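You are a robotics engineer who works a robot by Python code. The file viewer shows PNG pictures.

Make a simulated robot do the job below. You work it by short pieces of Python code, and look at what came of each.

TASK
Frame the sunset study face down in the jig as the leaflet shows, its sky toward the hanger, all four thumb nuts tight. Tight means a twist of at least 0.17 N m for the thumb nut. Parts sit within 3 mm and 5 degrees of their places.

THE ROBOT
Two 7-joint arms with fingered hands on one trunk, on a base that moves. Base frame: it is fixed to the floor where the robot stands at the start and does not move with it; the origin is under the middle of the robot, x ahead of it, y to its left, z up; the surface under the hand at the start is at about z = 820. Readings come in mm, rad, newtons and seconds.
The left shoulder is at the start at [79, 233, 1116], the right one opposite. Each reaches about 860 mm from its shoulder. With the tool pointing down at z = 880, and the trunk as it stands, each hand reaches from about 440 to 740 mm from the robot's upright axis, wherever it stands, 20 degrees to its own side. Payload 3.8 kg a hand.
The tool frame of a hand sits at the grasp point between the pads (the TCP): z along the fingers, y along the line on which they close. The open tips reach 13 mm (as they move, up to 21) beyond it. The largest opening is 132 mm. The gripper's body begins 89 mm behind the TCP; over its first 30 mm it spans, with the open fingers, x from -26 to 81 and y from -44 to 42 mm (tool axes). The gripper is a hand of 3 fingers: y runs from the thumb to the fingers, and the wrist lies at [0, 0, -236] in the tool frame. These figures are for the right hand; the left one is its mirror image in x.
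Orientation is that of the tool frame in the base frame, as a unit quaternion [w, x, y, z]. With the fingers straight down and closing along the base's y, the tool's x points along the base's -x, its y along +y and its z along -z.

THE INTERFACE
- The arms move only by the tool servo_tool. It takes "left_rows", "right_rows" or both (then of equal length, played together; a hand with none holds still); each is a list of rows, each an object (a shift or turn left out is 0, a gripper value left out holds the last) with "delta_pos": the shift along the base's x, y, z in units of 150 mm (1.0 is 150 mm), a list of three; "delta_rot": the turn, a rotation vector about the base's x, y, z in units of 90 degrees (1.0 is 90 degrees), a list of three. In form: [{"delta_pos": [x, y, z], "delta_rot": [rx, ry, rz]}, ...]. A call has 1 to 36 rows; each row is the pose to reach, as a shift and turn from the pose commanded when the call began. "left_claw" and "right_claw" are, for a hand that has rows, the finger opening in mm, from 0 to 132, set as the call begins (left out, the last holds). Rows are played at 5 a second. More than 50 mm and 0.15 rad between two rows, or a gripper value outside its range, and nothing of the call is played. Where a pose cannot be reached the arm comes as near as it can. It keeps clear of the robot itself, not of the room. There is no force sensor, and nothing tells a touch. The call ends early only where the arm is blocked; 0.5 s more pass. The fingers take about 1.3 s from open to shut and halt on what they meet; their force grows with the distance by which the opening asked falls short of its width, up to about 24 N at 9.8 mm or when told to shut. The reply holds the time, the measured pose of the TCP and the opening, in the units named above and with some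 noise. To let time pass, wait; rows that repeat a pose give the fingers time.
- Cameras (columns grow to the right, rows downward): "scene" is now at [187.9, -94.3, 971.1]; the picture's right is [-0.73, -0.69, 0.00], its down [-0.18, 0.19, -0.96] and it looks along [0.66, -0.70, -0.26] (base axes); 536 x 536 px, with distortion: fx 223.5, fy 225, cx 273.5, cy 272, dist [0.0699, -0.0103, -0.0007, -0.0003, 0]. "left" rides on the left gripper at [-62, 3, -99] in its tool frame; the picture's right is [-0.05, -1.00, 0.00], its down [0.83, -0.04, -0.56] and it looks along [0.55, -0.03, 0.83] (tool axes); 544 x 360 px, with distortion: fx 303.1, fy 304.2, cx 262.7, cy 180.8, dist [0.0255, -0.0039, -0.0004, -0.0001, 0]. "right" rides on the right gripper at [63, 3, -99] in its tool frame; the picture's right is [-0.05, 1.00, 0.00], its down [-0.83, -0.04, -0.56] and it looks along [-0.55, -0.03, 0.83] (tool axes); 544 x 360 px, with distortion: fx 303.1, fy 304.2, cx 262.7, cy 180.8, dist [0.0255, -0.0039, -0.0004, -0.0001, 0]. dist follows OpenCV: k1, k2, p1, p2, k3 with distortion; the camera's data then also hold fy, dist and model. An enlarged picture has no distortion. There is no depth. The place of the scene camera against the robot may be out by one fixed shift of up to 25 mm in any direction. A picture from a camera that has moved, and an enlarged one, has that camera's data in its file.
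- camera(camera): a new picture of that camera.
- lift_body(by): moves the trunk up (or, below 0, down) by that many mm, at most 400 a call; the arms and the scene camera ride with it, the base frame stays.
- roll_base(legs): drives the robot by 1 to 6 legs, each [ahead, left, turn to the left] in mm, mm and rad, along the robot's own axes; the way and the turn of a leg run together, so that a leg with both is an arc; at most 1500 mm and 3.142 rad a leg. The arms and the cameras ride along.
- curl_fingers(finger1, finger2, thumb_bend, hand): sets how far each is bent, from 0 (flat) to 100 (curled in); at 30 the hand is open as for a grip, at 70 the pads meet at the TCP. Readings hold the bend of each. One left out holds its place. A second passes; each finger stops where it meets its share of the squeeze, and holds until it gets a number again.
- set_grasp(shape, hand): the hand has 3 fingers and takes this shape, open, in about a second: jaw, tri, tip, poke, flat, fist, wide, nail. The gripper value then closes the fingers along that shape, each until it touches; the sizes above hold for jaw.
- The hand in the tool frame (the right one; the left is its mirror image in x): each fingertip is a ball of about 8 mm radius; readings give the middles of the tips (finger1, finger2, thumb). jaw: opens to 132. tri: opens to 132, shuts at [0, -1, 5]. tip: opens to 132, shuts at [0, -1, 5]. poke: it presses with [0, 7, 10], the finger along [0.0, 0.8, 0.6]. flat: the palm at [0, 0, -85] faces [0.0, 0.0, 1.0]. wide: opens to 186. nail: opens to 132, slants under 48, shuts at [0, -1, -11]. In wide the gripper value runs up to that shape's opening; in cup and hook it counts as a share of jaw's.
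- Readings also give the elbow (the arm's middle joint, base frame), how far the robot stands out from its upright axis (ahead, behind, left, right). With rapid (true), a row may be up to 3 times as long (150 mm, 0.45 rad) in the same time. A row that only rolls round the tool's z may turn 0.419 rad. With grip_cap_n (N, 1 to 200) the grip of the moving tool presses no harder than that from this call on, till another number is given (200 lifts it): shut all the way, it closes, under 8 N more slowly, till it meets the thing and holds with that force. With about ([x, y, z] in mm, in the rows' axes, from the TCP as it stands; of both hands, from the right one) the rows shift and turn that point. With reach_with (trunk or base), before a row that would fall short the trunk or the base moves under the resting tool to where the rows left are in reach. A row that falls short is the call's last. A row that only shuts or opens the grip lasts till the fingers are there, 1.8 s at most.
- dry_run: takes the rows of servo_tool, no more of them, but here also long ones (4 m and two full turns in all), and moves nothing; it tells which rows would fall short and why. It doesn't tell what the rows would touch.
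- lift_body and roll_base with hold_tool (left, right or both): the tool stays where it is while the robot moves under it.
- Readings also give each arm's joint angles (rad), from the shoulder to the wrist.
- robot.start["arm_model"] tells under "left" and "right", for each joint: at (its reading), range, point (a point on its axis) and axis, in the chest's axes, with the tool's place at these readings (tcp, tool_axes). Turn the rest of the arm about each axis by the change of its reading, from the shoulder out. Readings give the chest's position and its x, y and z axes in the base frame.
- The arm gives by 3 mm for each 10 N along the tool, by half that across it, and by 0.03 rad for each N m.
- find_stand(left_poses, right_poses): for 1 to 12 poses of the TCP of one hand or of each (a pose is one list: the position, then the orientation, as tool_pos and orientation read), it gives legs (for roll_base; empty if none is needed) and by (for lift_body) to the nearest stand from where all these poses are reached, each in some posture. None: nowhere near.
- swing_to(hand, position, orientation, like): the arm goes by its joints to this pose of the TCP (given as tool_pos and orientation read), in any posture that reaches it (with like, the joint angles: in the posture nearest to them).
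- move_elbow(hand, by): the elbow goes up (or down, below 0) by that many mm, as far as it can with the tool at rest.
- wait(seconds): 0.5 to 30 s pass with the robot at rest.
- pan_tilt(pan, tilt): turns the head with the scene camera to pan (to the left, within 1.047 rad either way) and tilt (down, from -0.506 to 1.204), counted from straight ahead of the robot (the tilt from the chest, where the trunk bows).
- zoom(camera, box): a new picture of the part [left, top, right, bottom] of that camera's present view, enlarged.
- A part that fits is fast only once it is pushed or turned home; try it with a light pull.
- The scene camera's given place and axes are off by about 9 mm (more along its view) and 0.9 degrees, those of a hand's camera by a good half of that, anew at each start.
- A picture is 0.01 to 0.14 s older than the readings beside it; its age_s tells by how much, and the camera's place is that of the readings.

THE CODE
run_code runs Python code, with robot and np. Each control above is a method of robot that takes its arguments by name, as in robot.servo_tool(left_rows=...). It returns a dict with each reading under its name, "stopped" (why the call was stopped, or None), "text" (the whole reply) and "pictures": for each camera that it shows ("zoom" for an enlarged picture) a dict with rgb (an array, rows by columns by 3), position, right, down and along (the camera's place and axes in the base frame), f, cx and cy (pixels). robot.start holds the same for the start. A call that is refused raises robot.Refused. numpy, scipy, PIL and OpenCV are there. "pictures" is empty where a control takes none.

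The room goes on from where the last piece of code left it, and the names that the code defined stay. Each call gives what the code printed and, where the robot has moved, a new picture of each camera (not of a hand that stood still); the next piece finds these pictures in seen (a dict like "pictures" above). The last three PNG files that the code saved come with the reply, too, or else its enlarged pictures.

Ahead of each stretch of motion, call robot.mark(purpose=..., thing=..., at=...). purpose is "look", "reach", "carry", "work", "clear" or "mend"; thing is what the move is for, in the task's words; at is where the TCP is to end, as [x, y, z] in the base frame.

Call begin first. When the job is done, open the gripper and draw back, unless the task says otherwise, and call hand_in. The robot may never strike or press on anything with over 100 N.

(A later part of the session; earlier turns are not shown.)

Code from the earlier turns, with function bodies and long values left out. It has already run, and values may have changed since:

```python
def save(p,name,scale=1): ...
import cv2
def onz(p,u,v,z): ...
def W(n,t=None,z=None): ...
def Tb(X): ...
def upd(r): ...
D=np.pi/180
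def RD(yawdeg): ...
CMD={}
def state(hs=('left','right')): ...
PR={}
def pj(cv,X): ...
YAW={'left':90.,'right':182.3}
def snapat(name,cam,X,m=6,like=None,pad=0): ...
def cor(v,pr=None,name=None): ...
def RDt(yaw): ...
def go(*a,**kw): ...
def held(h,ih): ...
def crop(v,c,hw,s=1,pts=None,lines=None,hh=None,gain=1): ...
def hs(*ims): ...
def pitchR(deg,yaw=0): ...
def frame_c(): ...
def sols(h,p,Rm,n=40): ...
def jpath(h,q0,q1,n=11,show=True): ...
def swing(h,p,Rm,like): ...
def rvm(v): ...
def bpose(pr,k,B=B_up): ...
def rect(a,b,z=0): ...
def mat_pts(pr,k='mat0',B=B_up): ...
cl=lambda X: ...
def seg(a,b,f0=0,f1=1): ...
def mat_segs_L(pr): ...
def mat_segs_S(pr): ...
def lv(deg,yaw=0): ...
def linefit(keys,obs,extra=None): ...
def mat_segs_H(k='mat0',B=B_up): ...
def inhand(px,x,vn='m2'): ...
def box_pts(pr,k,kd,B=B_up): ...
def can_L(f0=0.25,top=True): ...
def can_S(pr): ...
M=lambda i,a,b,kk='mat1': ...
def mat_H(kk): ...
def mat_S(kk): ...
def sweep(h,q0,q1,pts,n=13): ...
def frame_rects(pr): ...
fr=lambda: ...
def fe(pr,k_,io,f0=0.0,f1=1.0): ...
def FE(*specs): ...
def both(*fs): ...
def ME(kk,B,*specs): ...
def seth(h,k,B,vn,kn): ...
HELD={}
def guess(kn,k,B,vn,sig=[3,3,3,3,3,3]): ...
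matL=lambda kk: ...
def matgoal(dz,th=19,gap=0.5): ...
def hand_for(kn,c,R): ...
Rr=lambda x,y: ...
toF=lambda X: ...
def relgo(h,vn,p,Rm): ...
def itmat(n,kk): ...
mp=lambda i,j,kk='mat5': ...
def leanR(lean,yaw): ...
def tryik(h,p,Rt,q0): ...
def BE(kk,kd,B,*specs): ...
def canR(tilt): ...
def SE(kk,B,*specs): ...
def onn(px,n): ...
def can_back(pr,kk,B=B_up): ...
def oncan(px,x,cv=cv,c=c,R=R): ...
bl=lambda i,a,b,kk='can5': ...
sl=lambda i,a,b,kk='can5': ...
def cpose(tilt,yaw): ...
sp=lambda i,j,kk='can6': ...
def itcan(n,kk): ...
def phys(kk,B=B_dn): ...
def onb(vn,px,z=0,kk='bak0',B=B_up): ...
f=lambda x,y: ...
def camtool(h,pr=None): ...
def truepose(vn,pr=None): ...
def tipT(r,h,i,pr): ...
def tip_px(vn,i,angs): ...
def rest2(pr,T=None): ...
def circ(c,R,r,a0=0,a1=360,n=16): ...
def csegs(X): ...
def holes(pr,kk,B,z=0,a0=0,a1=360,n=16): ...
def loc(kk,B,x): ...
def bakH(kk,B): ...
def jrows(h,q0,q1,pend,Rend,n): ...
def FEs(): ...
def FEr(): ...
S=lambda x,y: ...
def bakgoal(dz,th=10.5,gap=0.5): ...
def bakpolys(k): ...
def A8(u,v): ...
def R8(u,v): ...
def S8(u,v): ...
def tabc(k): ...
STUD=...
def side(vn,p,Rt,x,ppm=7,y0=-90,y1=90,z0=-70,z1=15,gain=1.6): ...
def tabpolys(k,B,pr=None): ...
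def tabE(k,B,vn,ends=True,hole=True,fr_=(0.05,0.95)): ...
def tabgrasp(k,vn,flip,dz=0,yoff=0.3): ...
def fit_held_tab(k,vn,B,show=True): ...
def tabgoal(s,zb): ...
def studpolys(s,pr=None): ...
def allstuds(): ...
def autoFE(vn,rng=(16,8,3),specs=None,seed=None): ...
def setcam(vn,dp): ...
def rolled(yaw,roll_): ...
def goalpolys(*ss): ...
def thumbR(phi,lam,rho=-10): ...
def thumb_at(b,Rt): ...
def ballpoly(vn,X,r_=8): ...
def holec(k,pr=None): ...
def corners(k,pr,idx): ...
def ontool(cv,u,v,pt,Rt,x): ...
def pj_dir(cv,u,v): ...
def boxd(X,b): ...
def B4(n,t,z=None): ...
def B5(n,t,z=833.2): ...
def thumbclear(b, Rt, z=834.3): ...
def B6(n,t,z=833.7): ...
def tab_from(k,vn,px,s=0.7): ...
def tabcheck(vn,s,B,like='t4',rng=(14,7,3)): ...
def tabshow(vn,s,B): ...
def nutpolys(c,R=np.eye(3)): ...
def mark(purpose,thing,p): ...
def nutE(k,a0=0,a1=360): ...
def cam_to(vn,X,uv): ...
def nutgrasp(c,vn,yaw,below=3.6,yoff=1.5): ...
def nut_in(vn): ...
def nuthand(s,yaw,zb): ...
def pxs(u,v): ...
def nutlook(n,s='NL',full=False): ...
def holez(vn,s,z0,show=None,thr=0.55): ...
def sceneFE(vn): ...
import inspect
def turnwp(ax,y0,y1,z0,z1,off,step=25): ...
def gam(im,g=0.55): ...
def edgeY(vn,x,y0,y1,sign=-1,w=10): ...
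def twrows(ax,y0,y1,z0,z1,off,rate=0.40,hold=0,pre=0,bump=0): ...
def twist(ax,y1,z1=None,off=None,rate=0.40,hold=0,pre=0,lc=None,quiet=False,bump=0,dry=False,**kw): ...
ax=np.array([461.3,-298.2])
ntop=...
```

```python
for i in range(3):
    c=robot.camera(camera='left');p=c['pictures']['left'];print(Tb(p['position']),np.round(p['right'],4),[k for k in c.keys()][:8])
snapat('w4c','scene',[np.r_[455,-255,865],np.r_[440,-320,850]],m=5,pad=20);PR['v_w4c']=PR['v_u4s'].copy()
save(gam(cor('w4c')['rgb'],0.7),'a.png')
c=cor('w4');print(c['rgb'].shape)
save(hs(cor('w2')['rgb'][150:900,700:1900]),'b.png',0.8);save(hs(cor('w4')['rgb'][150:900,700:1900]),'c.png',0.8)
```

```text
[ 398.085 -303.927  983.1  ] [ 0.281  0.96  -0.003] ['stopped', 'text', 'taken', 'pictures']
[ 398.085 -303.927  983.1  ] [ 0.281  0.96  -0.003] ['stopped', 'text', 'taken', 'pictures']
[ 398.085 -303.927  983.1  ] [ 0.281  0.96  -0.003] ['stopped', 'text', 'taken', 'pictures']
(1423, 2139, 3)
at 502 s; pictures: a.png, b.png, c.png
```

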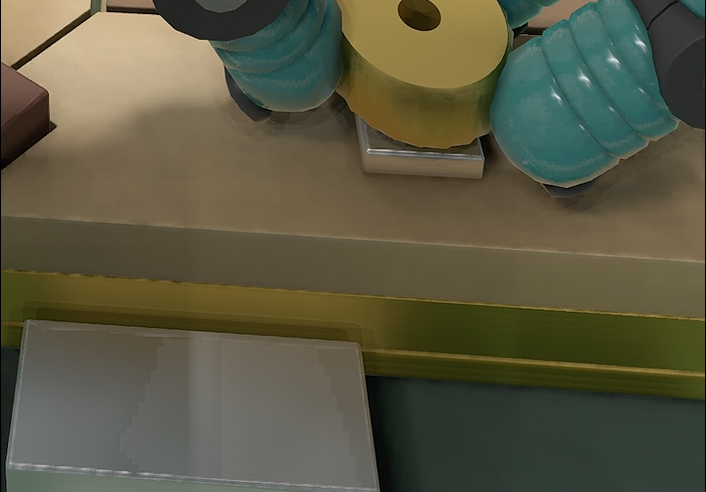

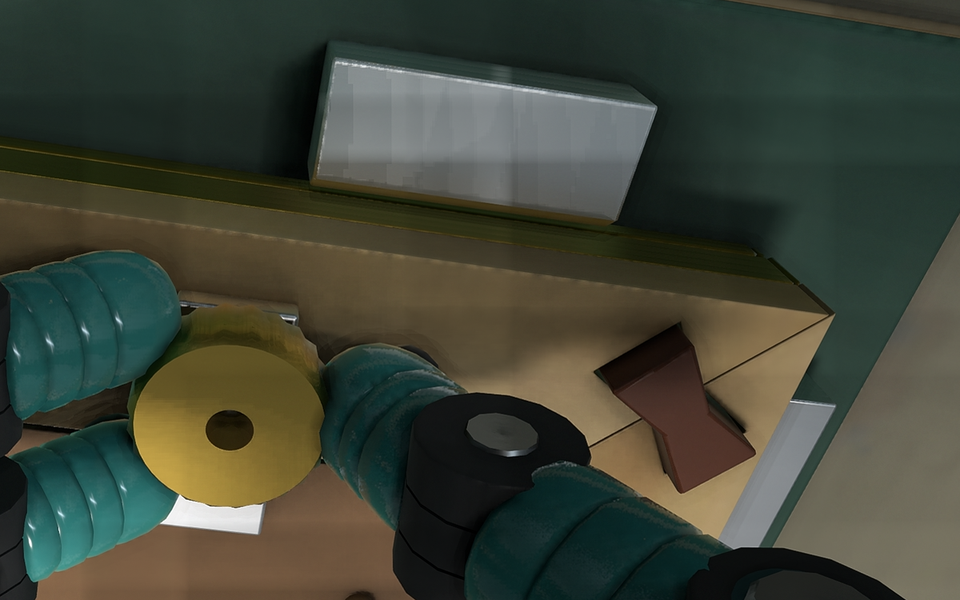

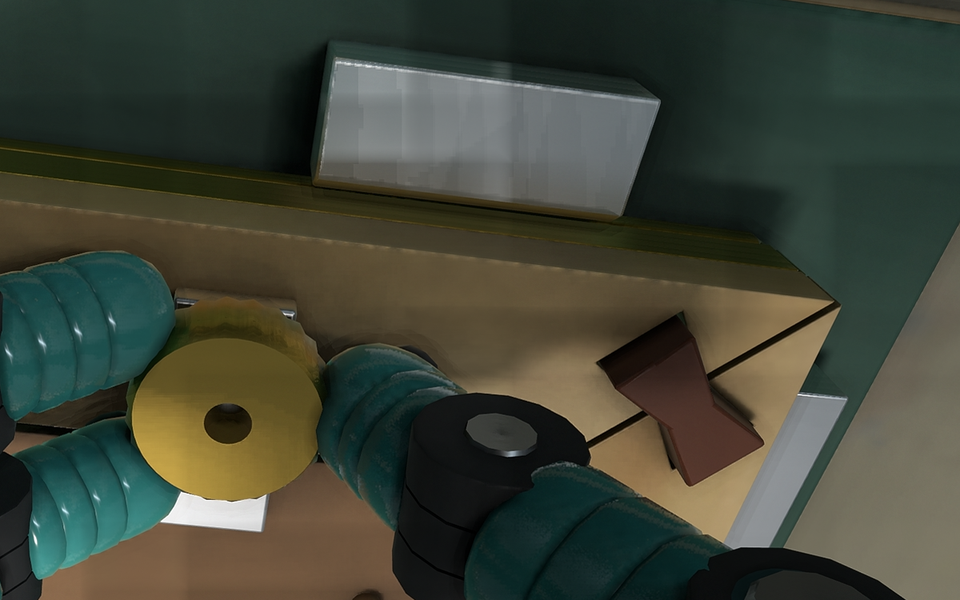

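```python
def ntop2(n,s='NL',z0=883):
    cv=cor(n);C=cv['position'];Y,uv=holez(n,s,z0)
    e=pj(cv,np.r_[STUD[s]+[-9.5,2.5],867.9])[0];x=int(e[0])
    g=cv['rgb'].astype(float).mean(2);prof=g[int(e[1])-22:int(e[1])+22,x-8:x+8].mean(1);i=int(np.argmax(prof));w=prof[i-2:i+3]-prof[i-2:i+3].min();y=int(e[1])-22+(np.arange(i-2,i+3)*w).sum()/w.sum()
    X=onz(cv,x,y,867.9);return Y,X
for n in ['w0s','w1s','w2s','w3s','w4s']:
    Y,X=ntop2(n);C=cor(n)['position'];yy=edgeY(n,60,465,506);E=onz(cor(n),60,yy,863.9)
    k=(C[2]-Y[2])/(Y[0]-C[0])
    print(n,C,'hole',Y,'tab edge',X,'rail edge',E, 'top rel tab',(Y[2]+(452.5-X[0])*k).round(2))
```

```text
w0s [ 336.32  -265.04  1012.345] hole [ 460.84  -298.68   884.628] tab edge [ 452.835 -296.93   867.9  ] rail edge [ 443.795 -275.874  863.9  ] top rel tab 884.28
w1s [ 336.308 -265.265 1011.544] hole [ 460.933 -298.323  884.759] tab edge [ 453.418 -297.05   867.9  ] rail edge [ 444.465 -275.955  863.9  ] top rel tab 883.82
w2s [ 336.767 -265.068 1015.544] hole [ 460.901 -298.454  884.517] tab edge [ 453.475 -297.087  867.9  ] rail edge [ 444.52 -275.89  863.9 ] top rel tab 883.49
Traceback (most recent call last):
  File "code279", line 7, in <module>
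    Y,X=ntop2(n);C=cor(n)['position'];yy=edgeY(n,60,465,506);E=onz(cor(n),60,yy,863.9)
        ~~~~~^^^
  File "code279", line 4, in ntop2
    g=cv['rgb'].astype(float).mean(2);prof=g[int(e[1])-22:int(e[1])+22,x-8:x+8].mean(1);i=int(np.argmax(prof));w=prof[i-2:i+3]-prof[i-2:i+3].min();y=int(e[1])-22+(np.arange(i-2,i+3)*w).sum()/w.sum()
                                                                                                                               ~~~~~~~~~~~~~~~~~^^
ValueError: zero-size array to reduction operation minimum which has no identity
at 502 s; pictures: none, as the robot has not moved
```

```python
def ntop2(n,s='NL',z0=883):
    cv=cor(n);C=cv['position'];Y,uv=holez(n,s,z0)
    e=pj(cv,np.r_[STUD[s]+[-8,2.5],867.9])[0];x=int(e[0])
    g=cv['rgb'][...,2].astype(float);y0=int(e[1])-25;prof=g[y0:y0+50,x-8:x+8].mean(1);d=prof[2:-2]-0.5*(prof[:-4]+prof[4:]);i=int(np.argmax(d))+2;w=prof[i-2:i+3]-prof[i-2:i+3].min();y=y0+(np.arange(i-2,i+3)*w).sum()/w.sum()
    X=onz(cv,x,y,867.9);k=(C[2]-Y[2])/(Y[0]-C[0]);return Y,X,(Y[2]+(452.5-X[0])*k).round(2)
for n in ['w0s','w1s','w2s','w3s','w4s']:
    Y,X,t=ntop2(n);yy=edgeY(n,60,465,506);E=onz(cor(n),60,yy,863.9)
    print(n,'hole',Y,'tab edge',X,'rail edge',E, 'top rel tab',t)
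```

```text
w0s hole [ 460.84  -298.68   884.628] tab edge [ 452.815 -296.703  867.9  ] rail edge [ 443.795 -275.874  863.9  ] top rel tab 884.3
w1s hole [ 460.933 -298.323  884.759] tab edge [ 453.405 -296.824  867.9  ] rail edge [ 444.465 -275.955  863.9  ] top rel tab 883.84
w2s hole [ 460.901 -298.454  884.517] tab edge [ 453.514 -296.758  867.9  ] rail edge [ 444.52 -275.89  863.9 ] top rel tab 883.45
w3s hole [ 460.919 -298.39   884.695] tab edge [ 453.637 -296.804  867.9  ] rail edge [ 444.653 -275.927  863.9  ] top rel tab 883.46
w4s hole [ 460.638 -299.424  883.406] tab edge [ 452.82  -296.622  867.9  ] rail edge [ 443.838 -275.96   863.9  ] top rel tab 883.08
at 502 s; pictures: none, as the robot has not moved
```

```python
for n in ['w3s','w4s']:
    c=cor(n);print(c['position'],c['along'],c['cx'],c['cy'],holez(n,'NL',883)[1])
a=gam(cor('w3s')['rgb'])[120:450,120:400];b=gam(cor('w4s')['rgb'])[127:457,127:407]
save(hs(a,b),'a.png',2.6)
a=cor('w2')['rgb'][480:860,830:1150];b=cor('w4')['rgb'][480:860,830:1150]
save(hs(gam(a,.7),gam(b,.7)),'b.png',2.3)
```

```text
[ 337.663 -265.122 1018.14 ] [ 0.955  0.06  -0.292] -106.36526424487106 -576.4934044631534 [253.403 222.687]
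[ 336.625 -265.24  1011.742] [ 0.955  0.06  -0.292] -107.3679048778789 -524.6692648932142 [262.509 234.606]
at 502 s; pictures: a.png, b.png
```

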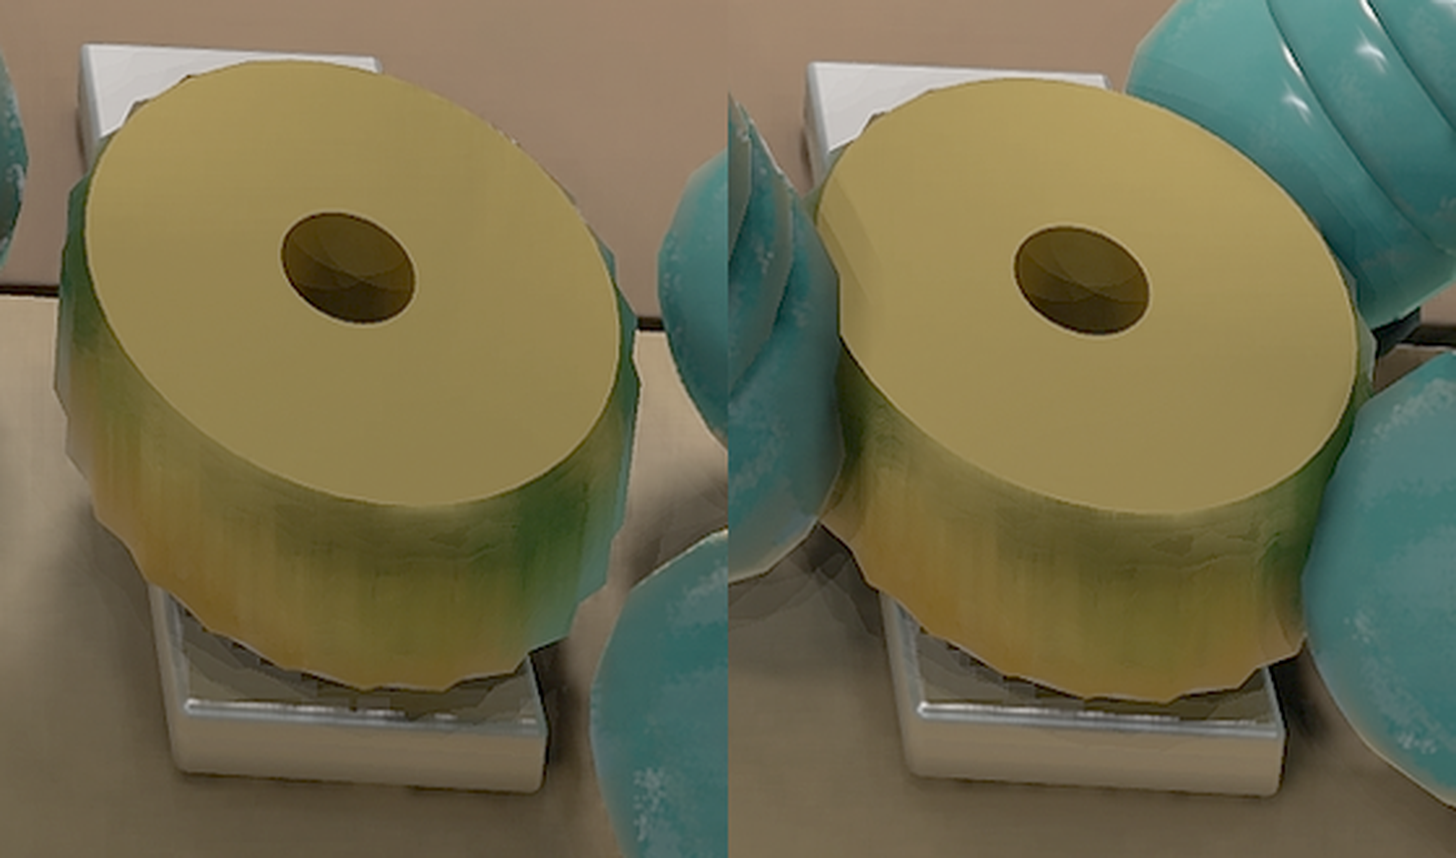

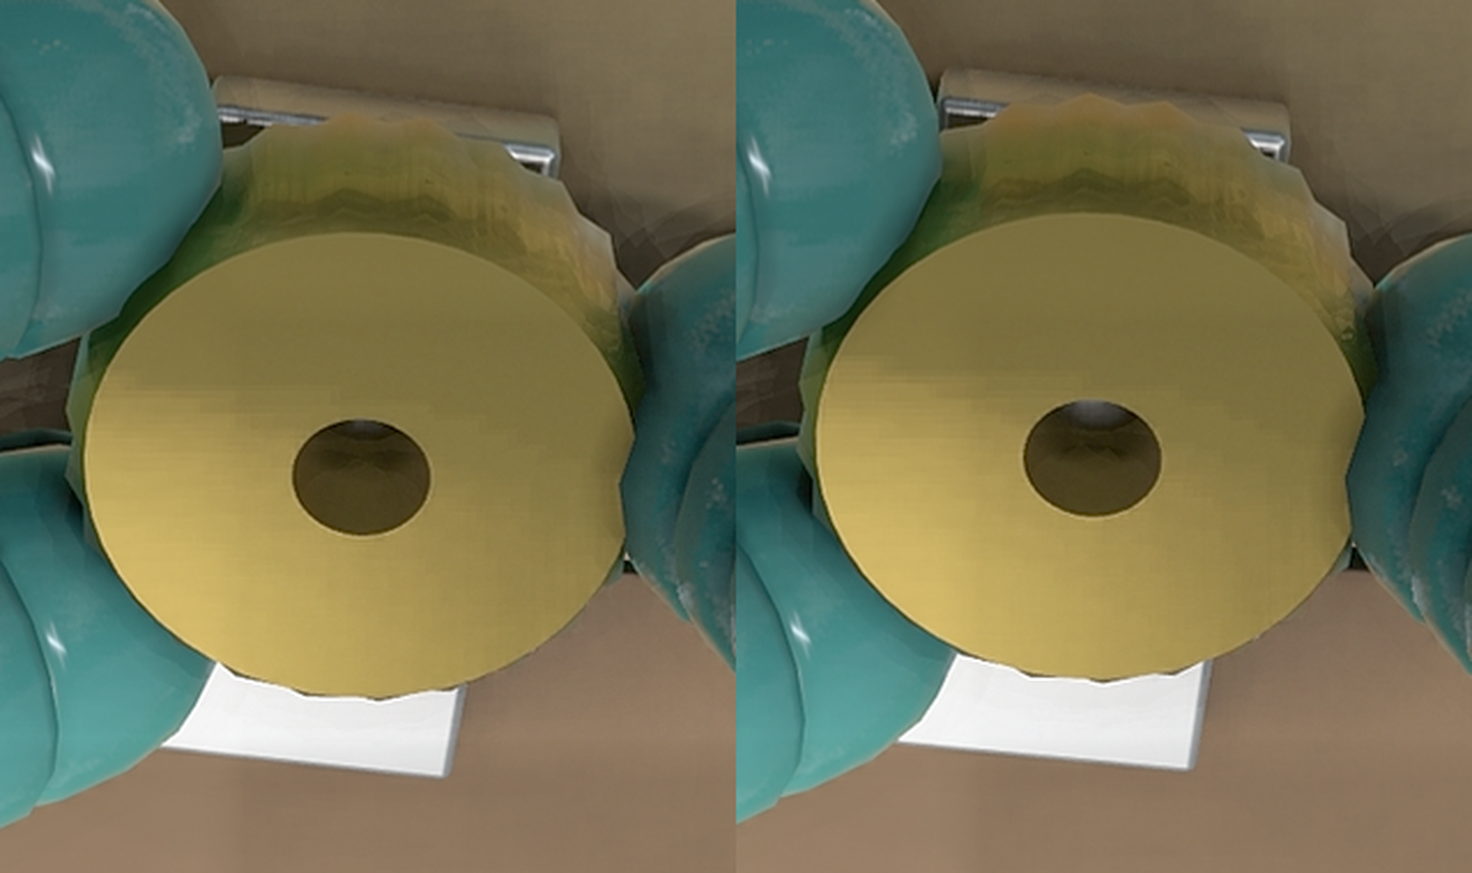

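```python
def holeuv(vn,guess,rad=60,thr=0.6):
    im=cor(vn)['rgb'].astype(float);g=im[...,0]-0.7*im[...,2]
    x0,y0=int(guess[0])-rad,int(guess[1])-rad;sub=cv2.GaussianBlur(g[y0:y0+2*rad,x0:x0+2*rad],(3,3),0.8)
    m=(sub<thr*np.percentile(sub,60)).astype(np.uint8);n,lab,st,cen=cv2.connectedComponentsWithStats(m)
    cand=[i for i in range(1,n) if st[i,4]>600];i=min(cand,key=lambda i:np.linalg.norm(cen[i]-rad))
    hull=cv2.convexHull(np.argwhere(lab==i)[:,::-1].astype(np.int32));M=cv2.moments(hull);return np.array([M['m10'],M['m01']])/M['m00']+[x0,y0]
def nuttool(vn,zt=0.6):
    """centre of the nut's top in the tool frame, from the hand camera, at depth zt"""
    cv=cor(vn);pt,Rt=truepose(vn);uv=holeuv(vn,pj(cv,pt+Rt@[0,1,zt])[0])
    X=onz(cv,*uv,800.);C=Rt.T@(cv['position']-pt);d=Rt.T@(X-cv['position']);return C+d*(zt-C[2])/d[2]
for n in ['w0','w1','w2','w3','w4']: print(n,nuttool(n))
ax=np.array([461.0,-298.4])
r=twist(ax,158,883.2,pre=1,lc=28,bump=2)
nutlook('w5');print(nuttool('w5',1.1),ntop2('w5s'))
save(hs(cor('w3s')['rgb'],cor('w5s')['rgb']),'a.png')
```

```text
w0 [0.159 0.917 0.6  ]
w1 [0.887 0.937 0.6  ]
w2 [1.002 0.61  0.6  ]
w3 [-0.398  0.656  0.6  ]
w4 [0.065 0.85  0.6  ]
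left pos [ 462.016 -298.087  884.   ] yaw 158.06 z-axis [   0.4    0.4 -100. ] err [ 0.79  -0.782  0.8  ] [ 0.231 -0.227  0.062] grip 28.0 tri 
   tips [[-12.0, 20.9, 5.0], [11.5, 21.8, 5.3], [0.1, -22.9, 3.5]] q [2.429, 0.513, -1.986, 1.958, -1.18, 0.857, 2.843] elbow [ 451.  -65. 1307.]
t 506.2 base [ 104.818 -266.002] head -0.003 chest z 1133.1 stopped None
[0.053 0.529 1.1  ] (array([ 460.69 , -299.237,  883.464]), array([ 452.921, -296.703,  867.9  ]), np.float64(883.0))
at 506 s; pictures: scene, left, a.png
```

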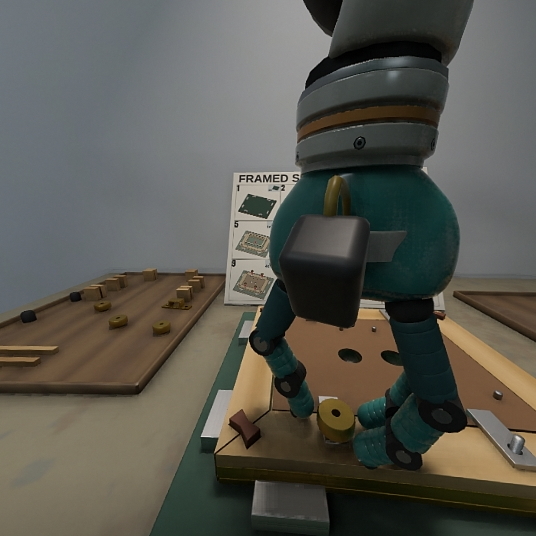

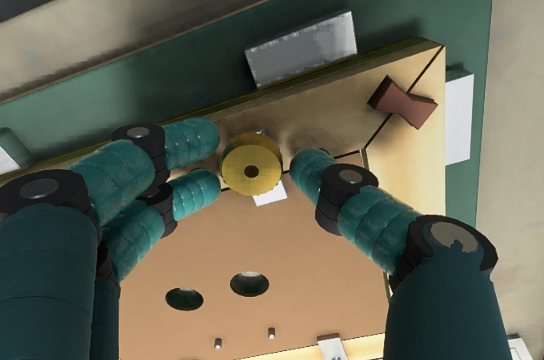

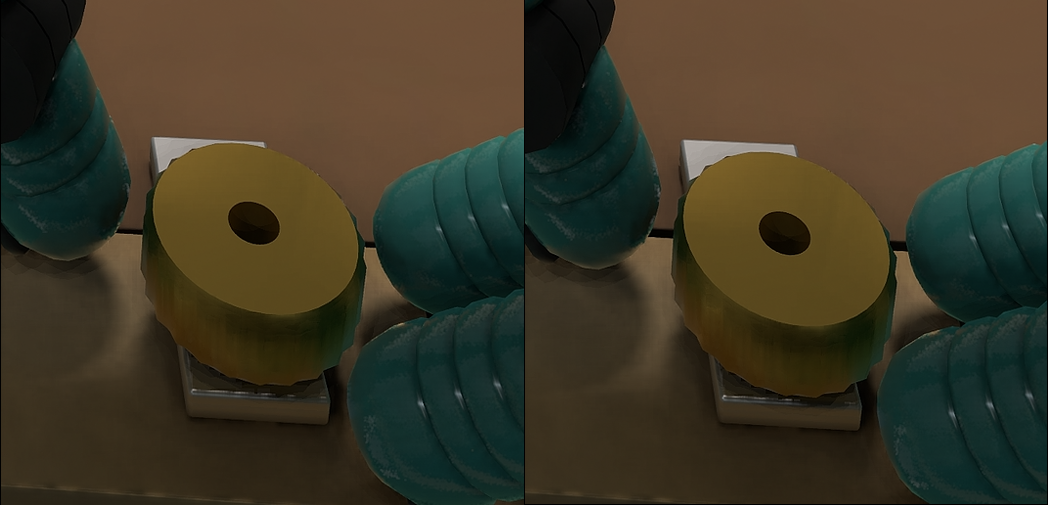

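```python
HELD['nut']=(np.array([0.1,0.8,0.8]),HELD['nut'][1])
ax=Tb(CMD['left'][0])[:2]+(RDt(YAW['left'])@HELD['nut'][0])[:2];print(ax)
r=twist(ax+[0.3,0.2],-10,882.9,pre=1,lc=0,grip_cap_n=12)
nutlook('w6');print(nuttool('w6',1.1),ntop2('w6s'))
def nutcrop(n,g=.7,hw=170):
    cv=cor(n);pt,Rt=truepose(n);uv=holeuv(n,pj(cv,pt+Rt@[0,1,1])[0]);x,y=uv.round().astype(int)
    return gam(cv['rgb'][y-hw-20:y+hw-20,x-hw:x+hw],g)
save(hs(nutcrop('w5'),nutcrop('w6')),'a.png',2.1)
```

```text
[ 461.02  -298.084]
left pos [ 458.889 -299.42   883.5  ] yaw -9.90 z-axis [  -0.     0.2 -100. ] err [-2.391 -0.73   0.6  ] [0.114 0.013 0.098] grip 16.5 tri 
   tips [[-12.3, 15.9, 5.4], [11.6, 16.4, 4.6], [-0.5, -15.8, 4.0]] q [2.189, 0.583, -1.719, 1.962, -1.384, 1.129, 0.009] elbow [ 481.  -28. 1240.]
t 509.5 base [ 104.818 -266.002] head -0.003 chest z 1132.0 stopped None
[0.845 1.341 1.1  ] (array([ 461.034, -297.928,  882.388]), array([ 452.199, -296.544,  867.9  ]), np.float64(882.72))
at 509 s; pictures: scene, left, a.png
```

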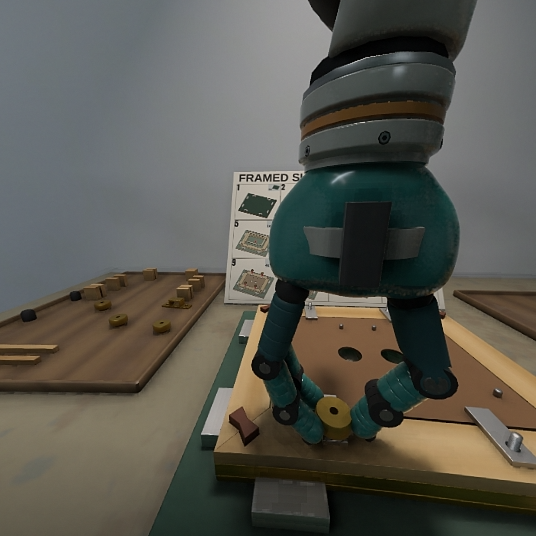

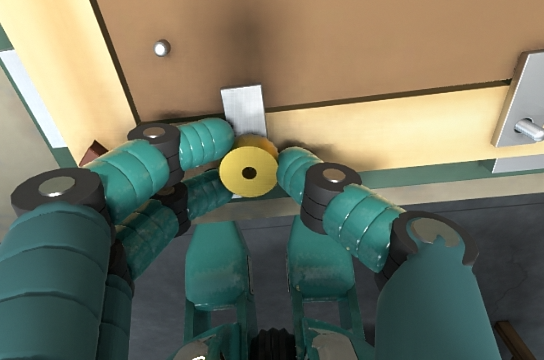

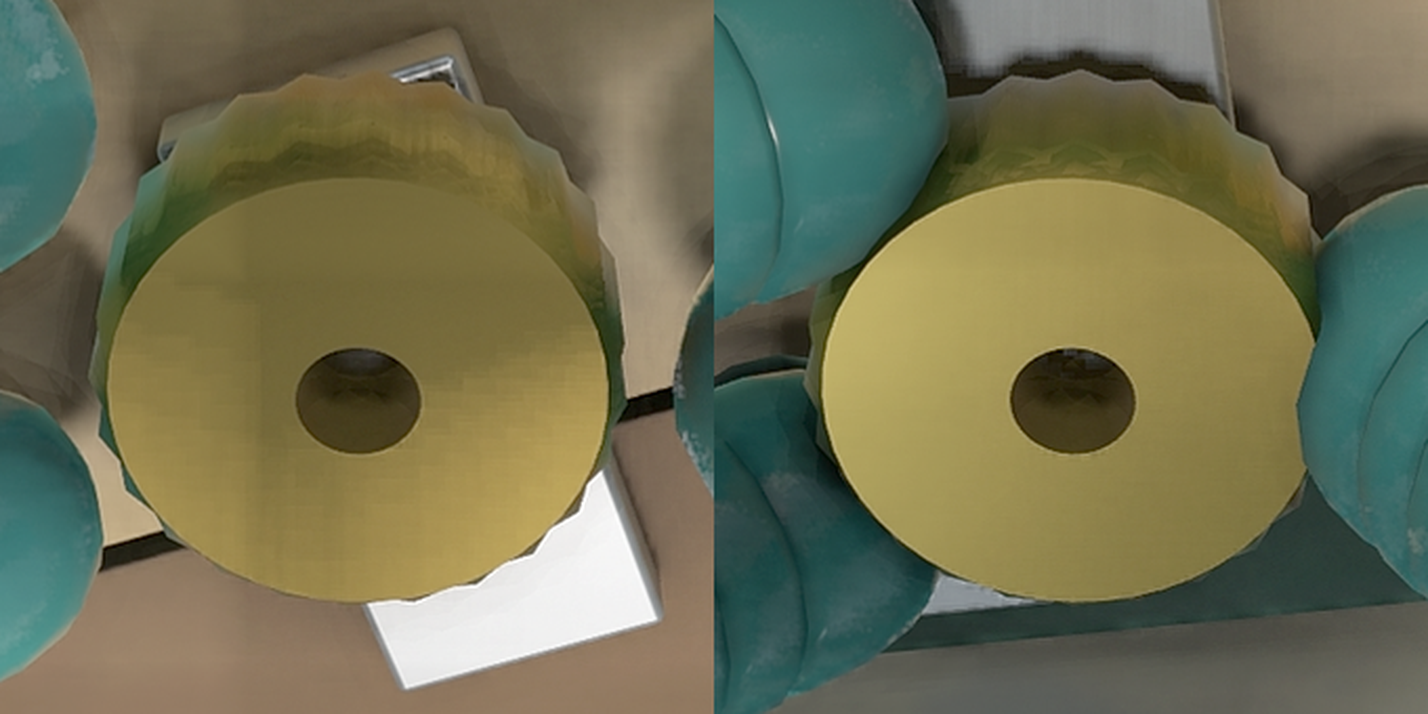

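```python
r=twist(ax+[0.5,0.2],-176,882.5)
nutlook('w7');print(nuttool('w7',1.1),ntop2('w7s'))
save(hs(nutcrop('w6'),nutcrop('w7')),'a.png',2.1)
save(hs(cor('w4s')['rgb'],cor('w7s')['rgb']),'b.png')
```

```text
left pos [ 461.979 -297.233  882.8  ] yaw -176.25 z-axis [   0.1    0.2 -100. ] err [ 0.614 -0.14   0.3  ] [ 0.138 -0.085 -0.249] grip 16.5 tri 
   tips [[-12.1, 15.9, 4.0], [12.3, 14.7, 4.6], [0.3, -17.2, 4.1]] q [2.056, 0.6, -1.58, 1.967, -1.471, 1.272, -2.873] elbow [ 490.  -12. 1204.]
t 511.5 base [ 104.818 -266.002] head -0.003 chest z 1131.8 stopped None
[0.666 0.779 1.1  ] (array([ 460.825, -298.742,  883.46 ]), array([ 453.632, -296.794,  867.9  ]), np.float64(882.24))
at 511 s; pictures: scene, left, a.png, b.png
```

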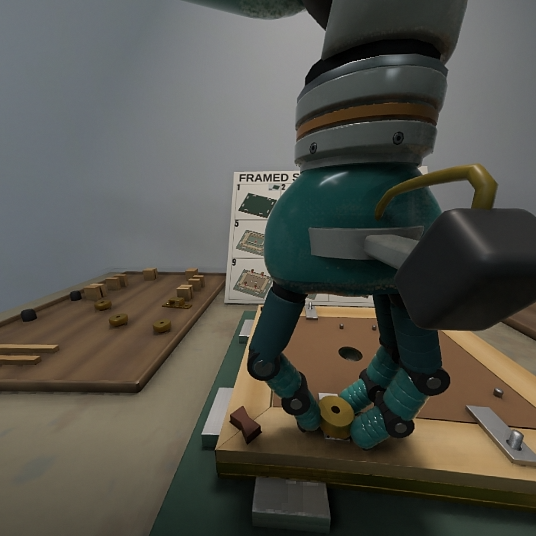

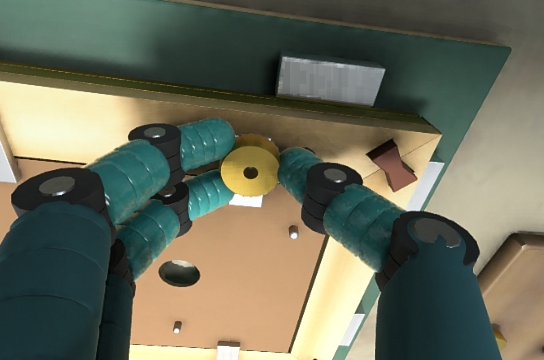

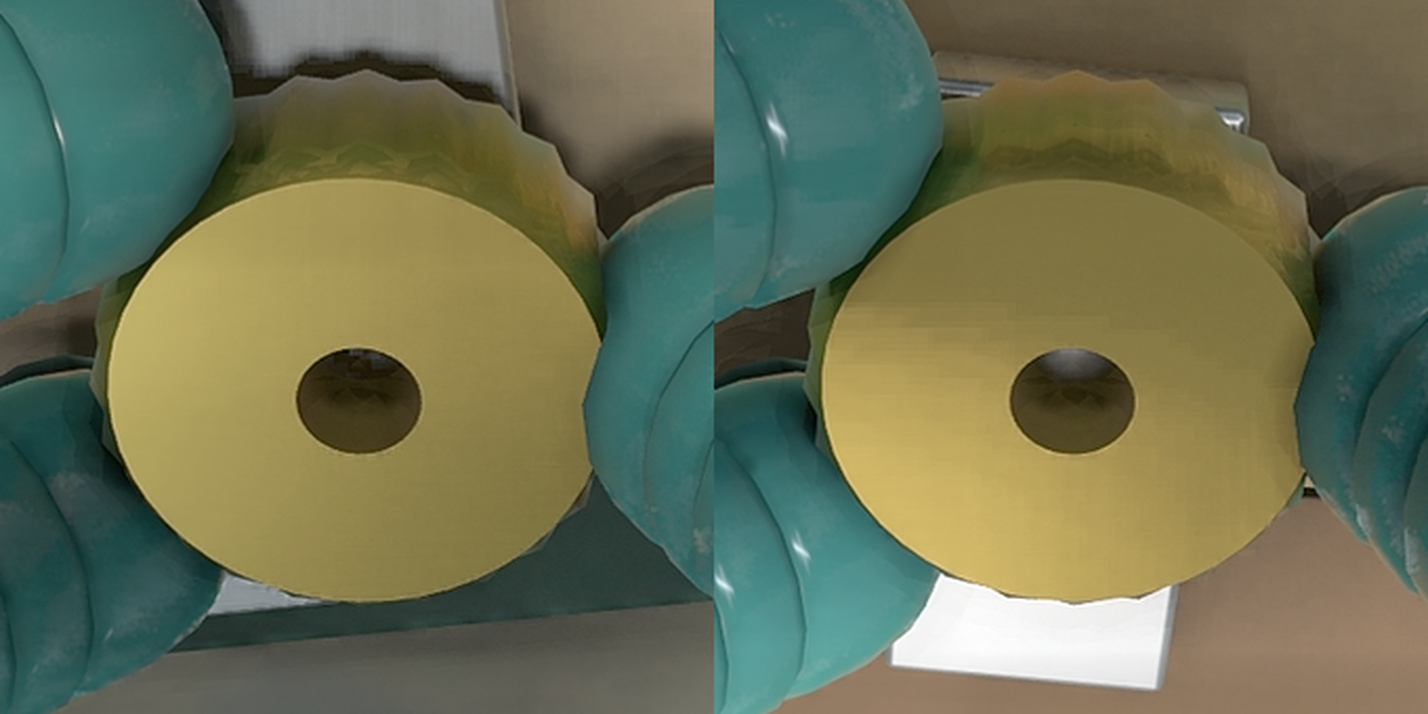

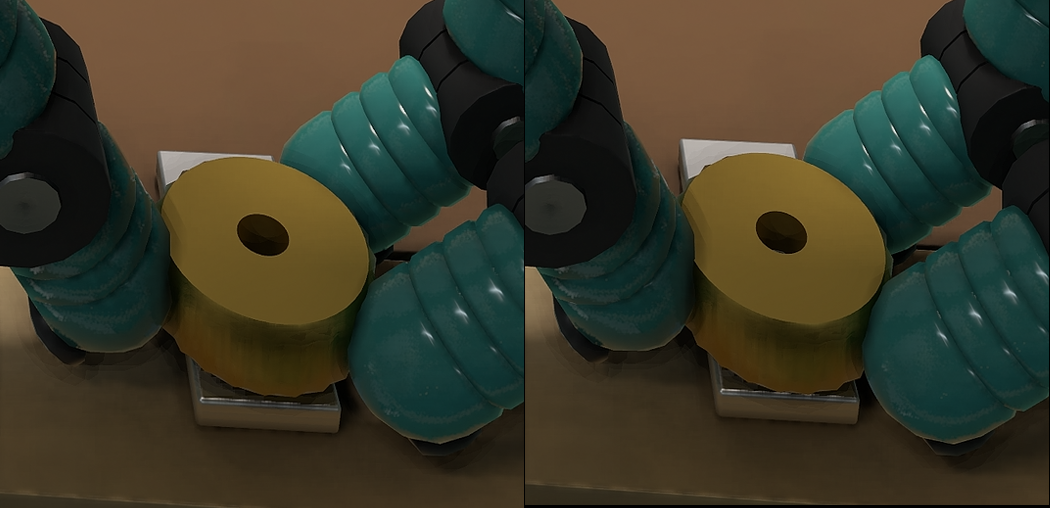

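```python
ax=np.array([461.3,-298.0])
r=twist(ax,158,882.9,pre=1,lc=28,bump=2)
nutlook('w8');print(nuttool('w8',1.2),ntop2('w8s'))
r=twist(ax+[0.3,0.1],38,882.8,pre=1,lc=0,grip_cap_n=15)
nutlook('w9');print(nuttool('w9',1.2),ntop2('w9s'))
save(hs(nutcrop('w8'),nutcrop('w9')),'a.png',2.1)
```

```text
left pos [ 460.746 -296.128  883.3  ] yaw 157.91 z-axis [  -0.     0.2 -100. ] err [-0.761  1.093  0.4  ] [ 0.115  0.001 -0.088] grip 26.5 tri 
   tips [[-11.9, 21.4, 5.9], [12.2, 22.2, 5.8], [1.0, -23.1, 4.7]] q [2.405, 0.525, -1.958, 1.958, -1.203, 0.887, 2.854] elbow [ 456.  -60. 1299.]
t 515.9 base [ 104.818 -266.002] head -0.003 chest z 1132.9 stopped None
[0.365 0.106 1.2  ] (array([ 460.85 , -298.646,  883.35 ]), array([ 453.207, -296.743,  867.9  ]), np.float64(882.58))
left pos [ 461.832 -298.165  883.1  ] yaw 38.04 z-axis [  -0.1    0.2 -100. ] err [-0.339  0.304  0.3  ] [0.099 0.058 0.037] grip 15.4 tri 
   tips [[-12.3, 13.2, 4.7], [11.9, 14.8, 5.1], [-0.2, -16.6, 4.7]] q [2.231, 0.579, -1.766, 1.962, -1.353, 1.082, 0.833] elbow [ 476.  -33. 1251.]
t 518.5 base [ 104.726 -266.042] head -0.003 chest z 1132.4 stopped None
[0.109 0.231 1.2  ] (array([ 460.791, -298.865,  881.814]), array([ 454.003, -296.872,  867.9  ]), np.float64(880.17))
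at 518 s; pictures: scene, left, a.png
```

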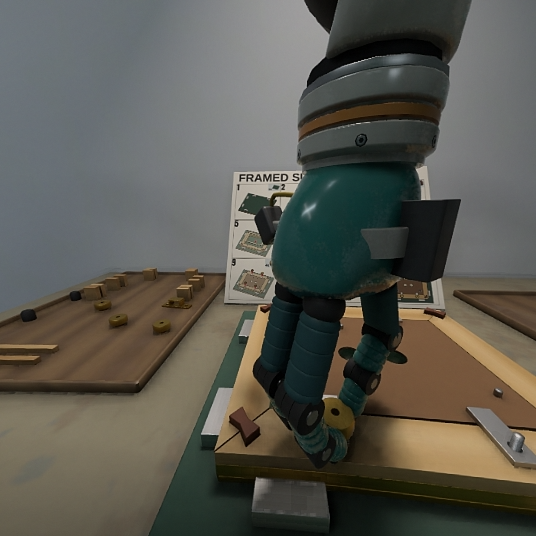

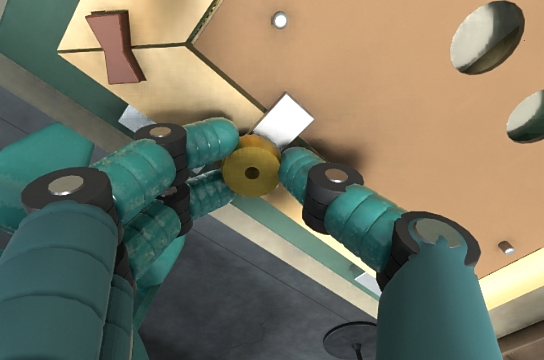

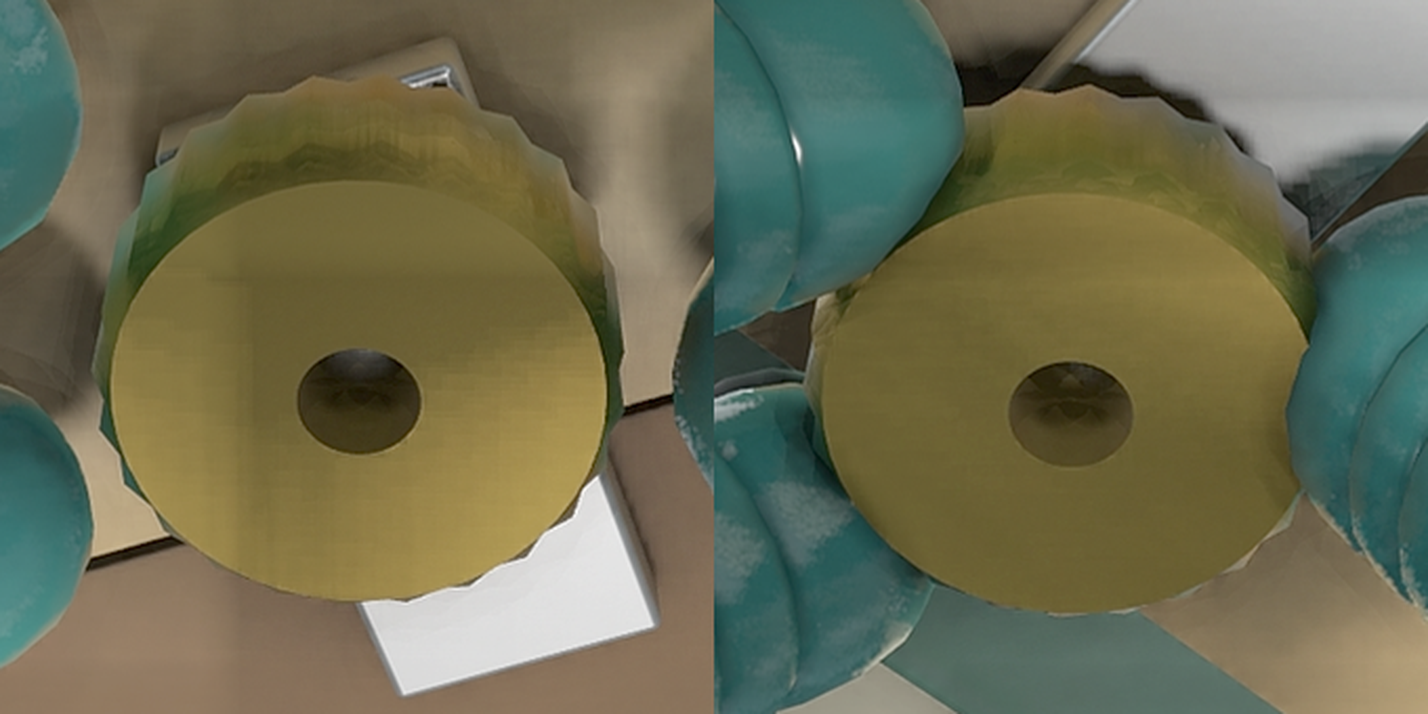

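```python
r=twist(ax+[0.5,0.1],-69,882.8)
nutlook('w10');print(nuttool('w10',1.2))
save(hs(nutcrop('w9'),nutcrop('w10')),'a.png',2.1)
```

```text
left pos [ 459.506 -299.592  883.5  ] yaw -69.02 z-axis [   0.3    0.1 -100. ] err [-1.583 -1.312  0.7  ] [ 0.061 -0.15  -0.017] grip 15.4 tri 
   tips [[-12.3, 13.2, 4.7], [11.9, 14.8, 5.1], [-0.2, -16.6, 4.7]] q [2.121, 0.588, -1.658, 1.962, -1.429, 1.192, -1.009] elbow [ 485.  -22. 1225.]
t 520.1 base [ 104.818 -266.002] head -0.003 chest z 1133.8 stopped None
[0.953 0.315 1.2  ]
at 520 s; pictures: scene, left, a.png
```

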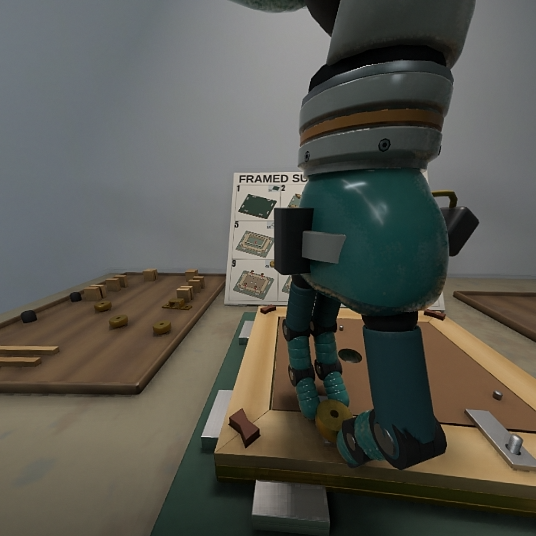

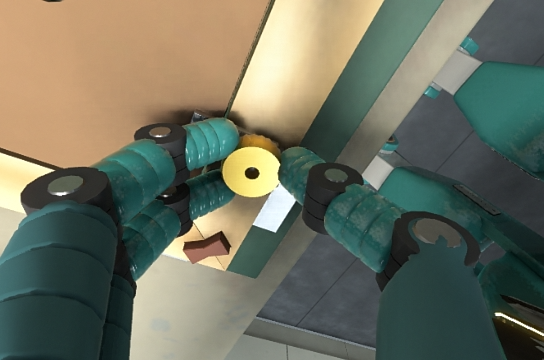

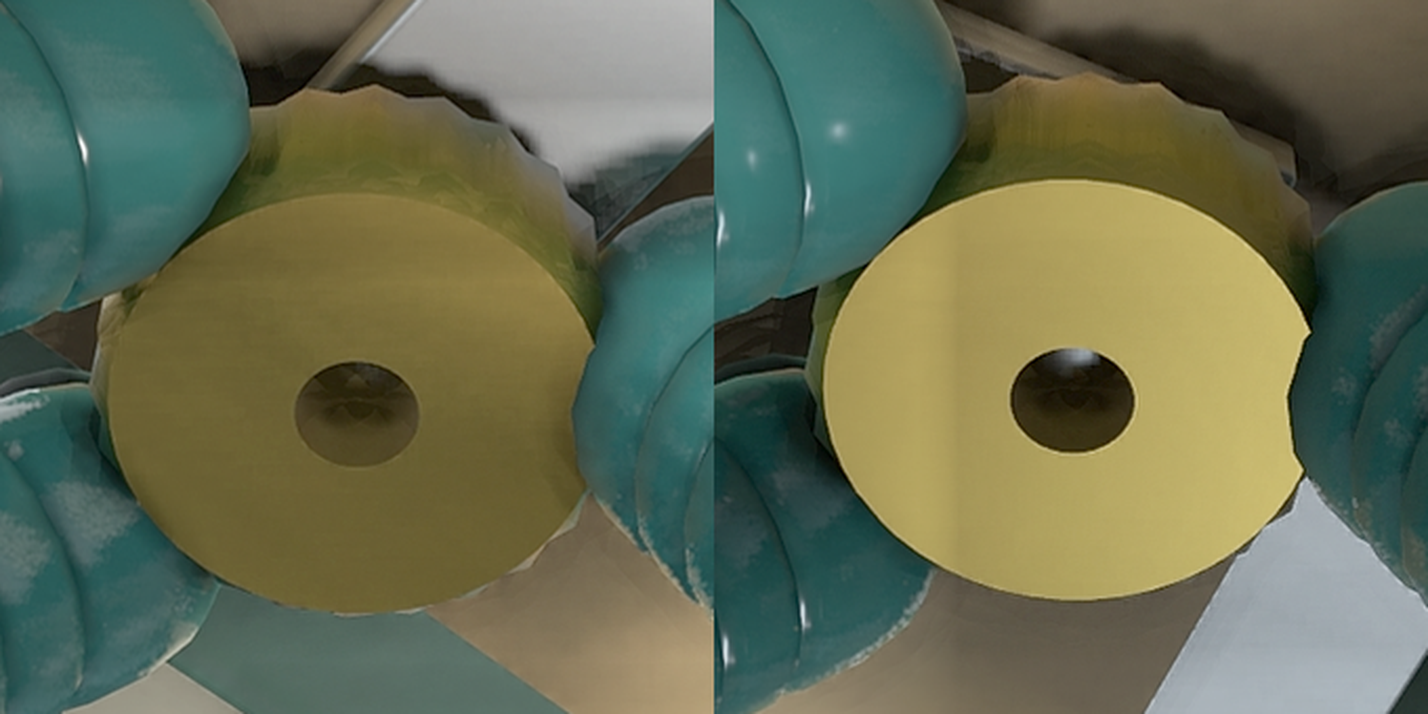

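```python
r=twist(ax+[0.4,0.1],-176,882.7)
nutlook('w11');print(nuttool('w11',1.2),ntop2('w11s'))
save(hs(nutcrop('w10'),nutcrop('w11')),'a.png',2.1)
save(hs(cor('w7s')['rgb'],cor('w11s')['rgb']),'b.png')
```

```text
left pos [ 462.252 -298.639  882.6  ] yaw -176.25 z-axis [   0.3   -0.3 -100. ] err [ 0.707 -1.53  -0.1  ] [-0.196 -0.165 -0.249] grip 15.4 tri 
   tips [[-12.3, 13.2, 4.7], [11.9, 14.8, 5.1], [-0.2, -16.6, 4.7]] q [2.054, 0.6, -1.587, 1.969, -1.473, 1.26, -2.873] elbow [ 491.  -14. 1209.]
t 521.6 base [ 104.726 -266.042] head -0.003 chest z 1131.7 stopped None
[0.86  0.281 1.2  ] (array([ 460.867, -298.579,  883.313]), array([ 453.659, -296.812,  867.9  ]), np.float64(882.04))
at 522 s; pictures: scene, left, a.png, b.png
```

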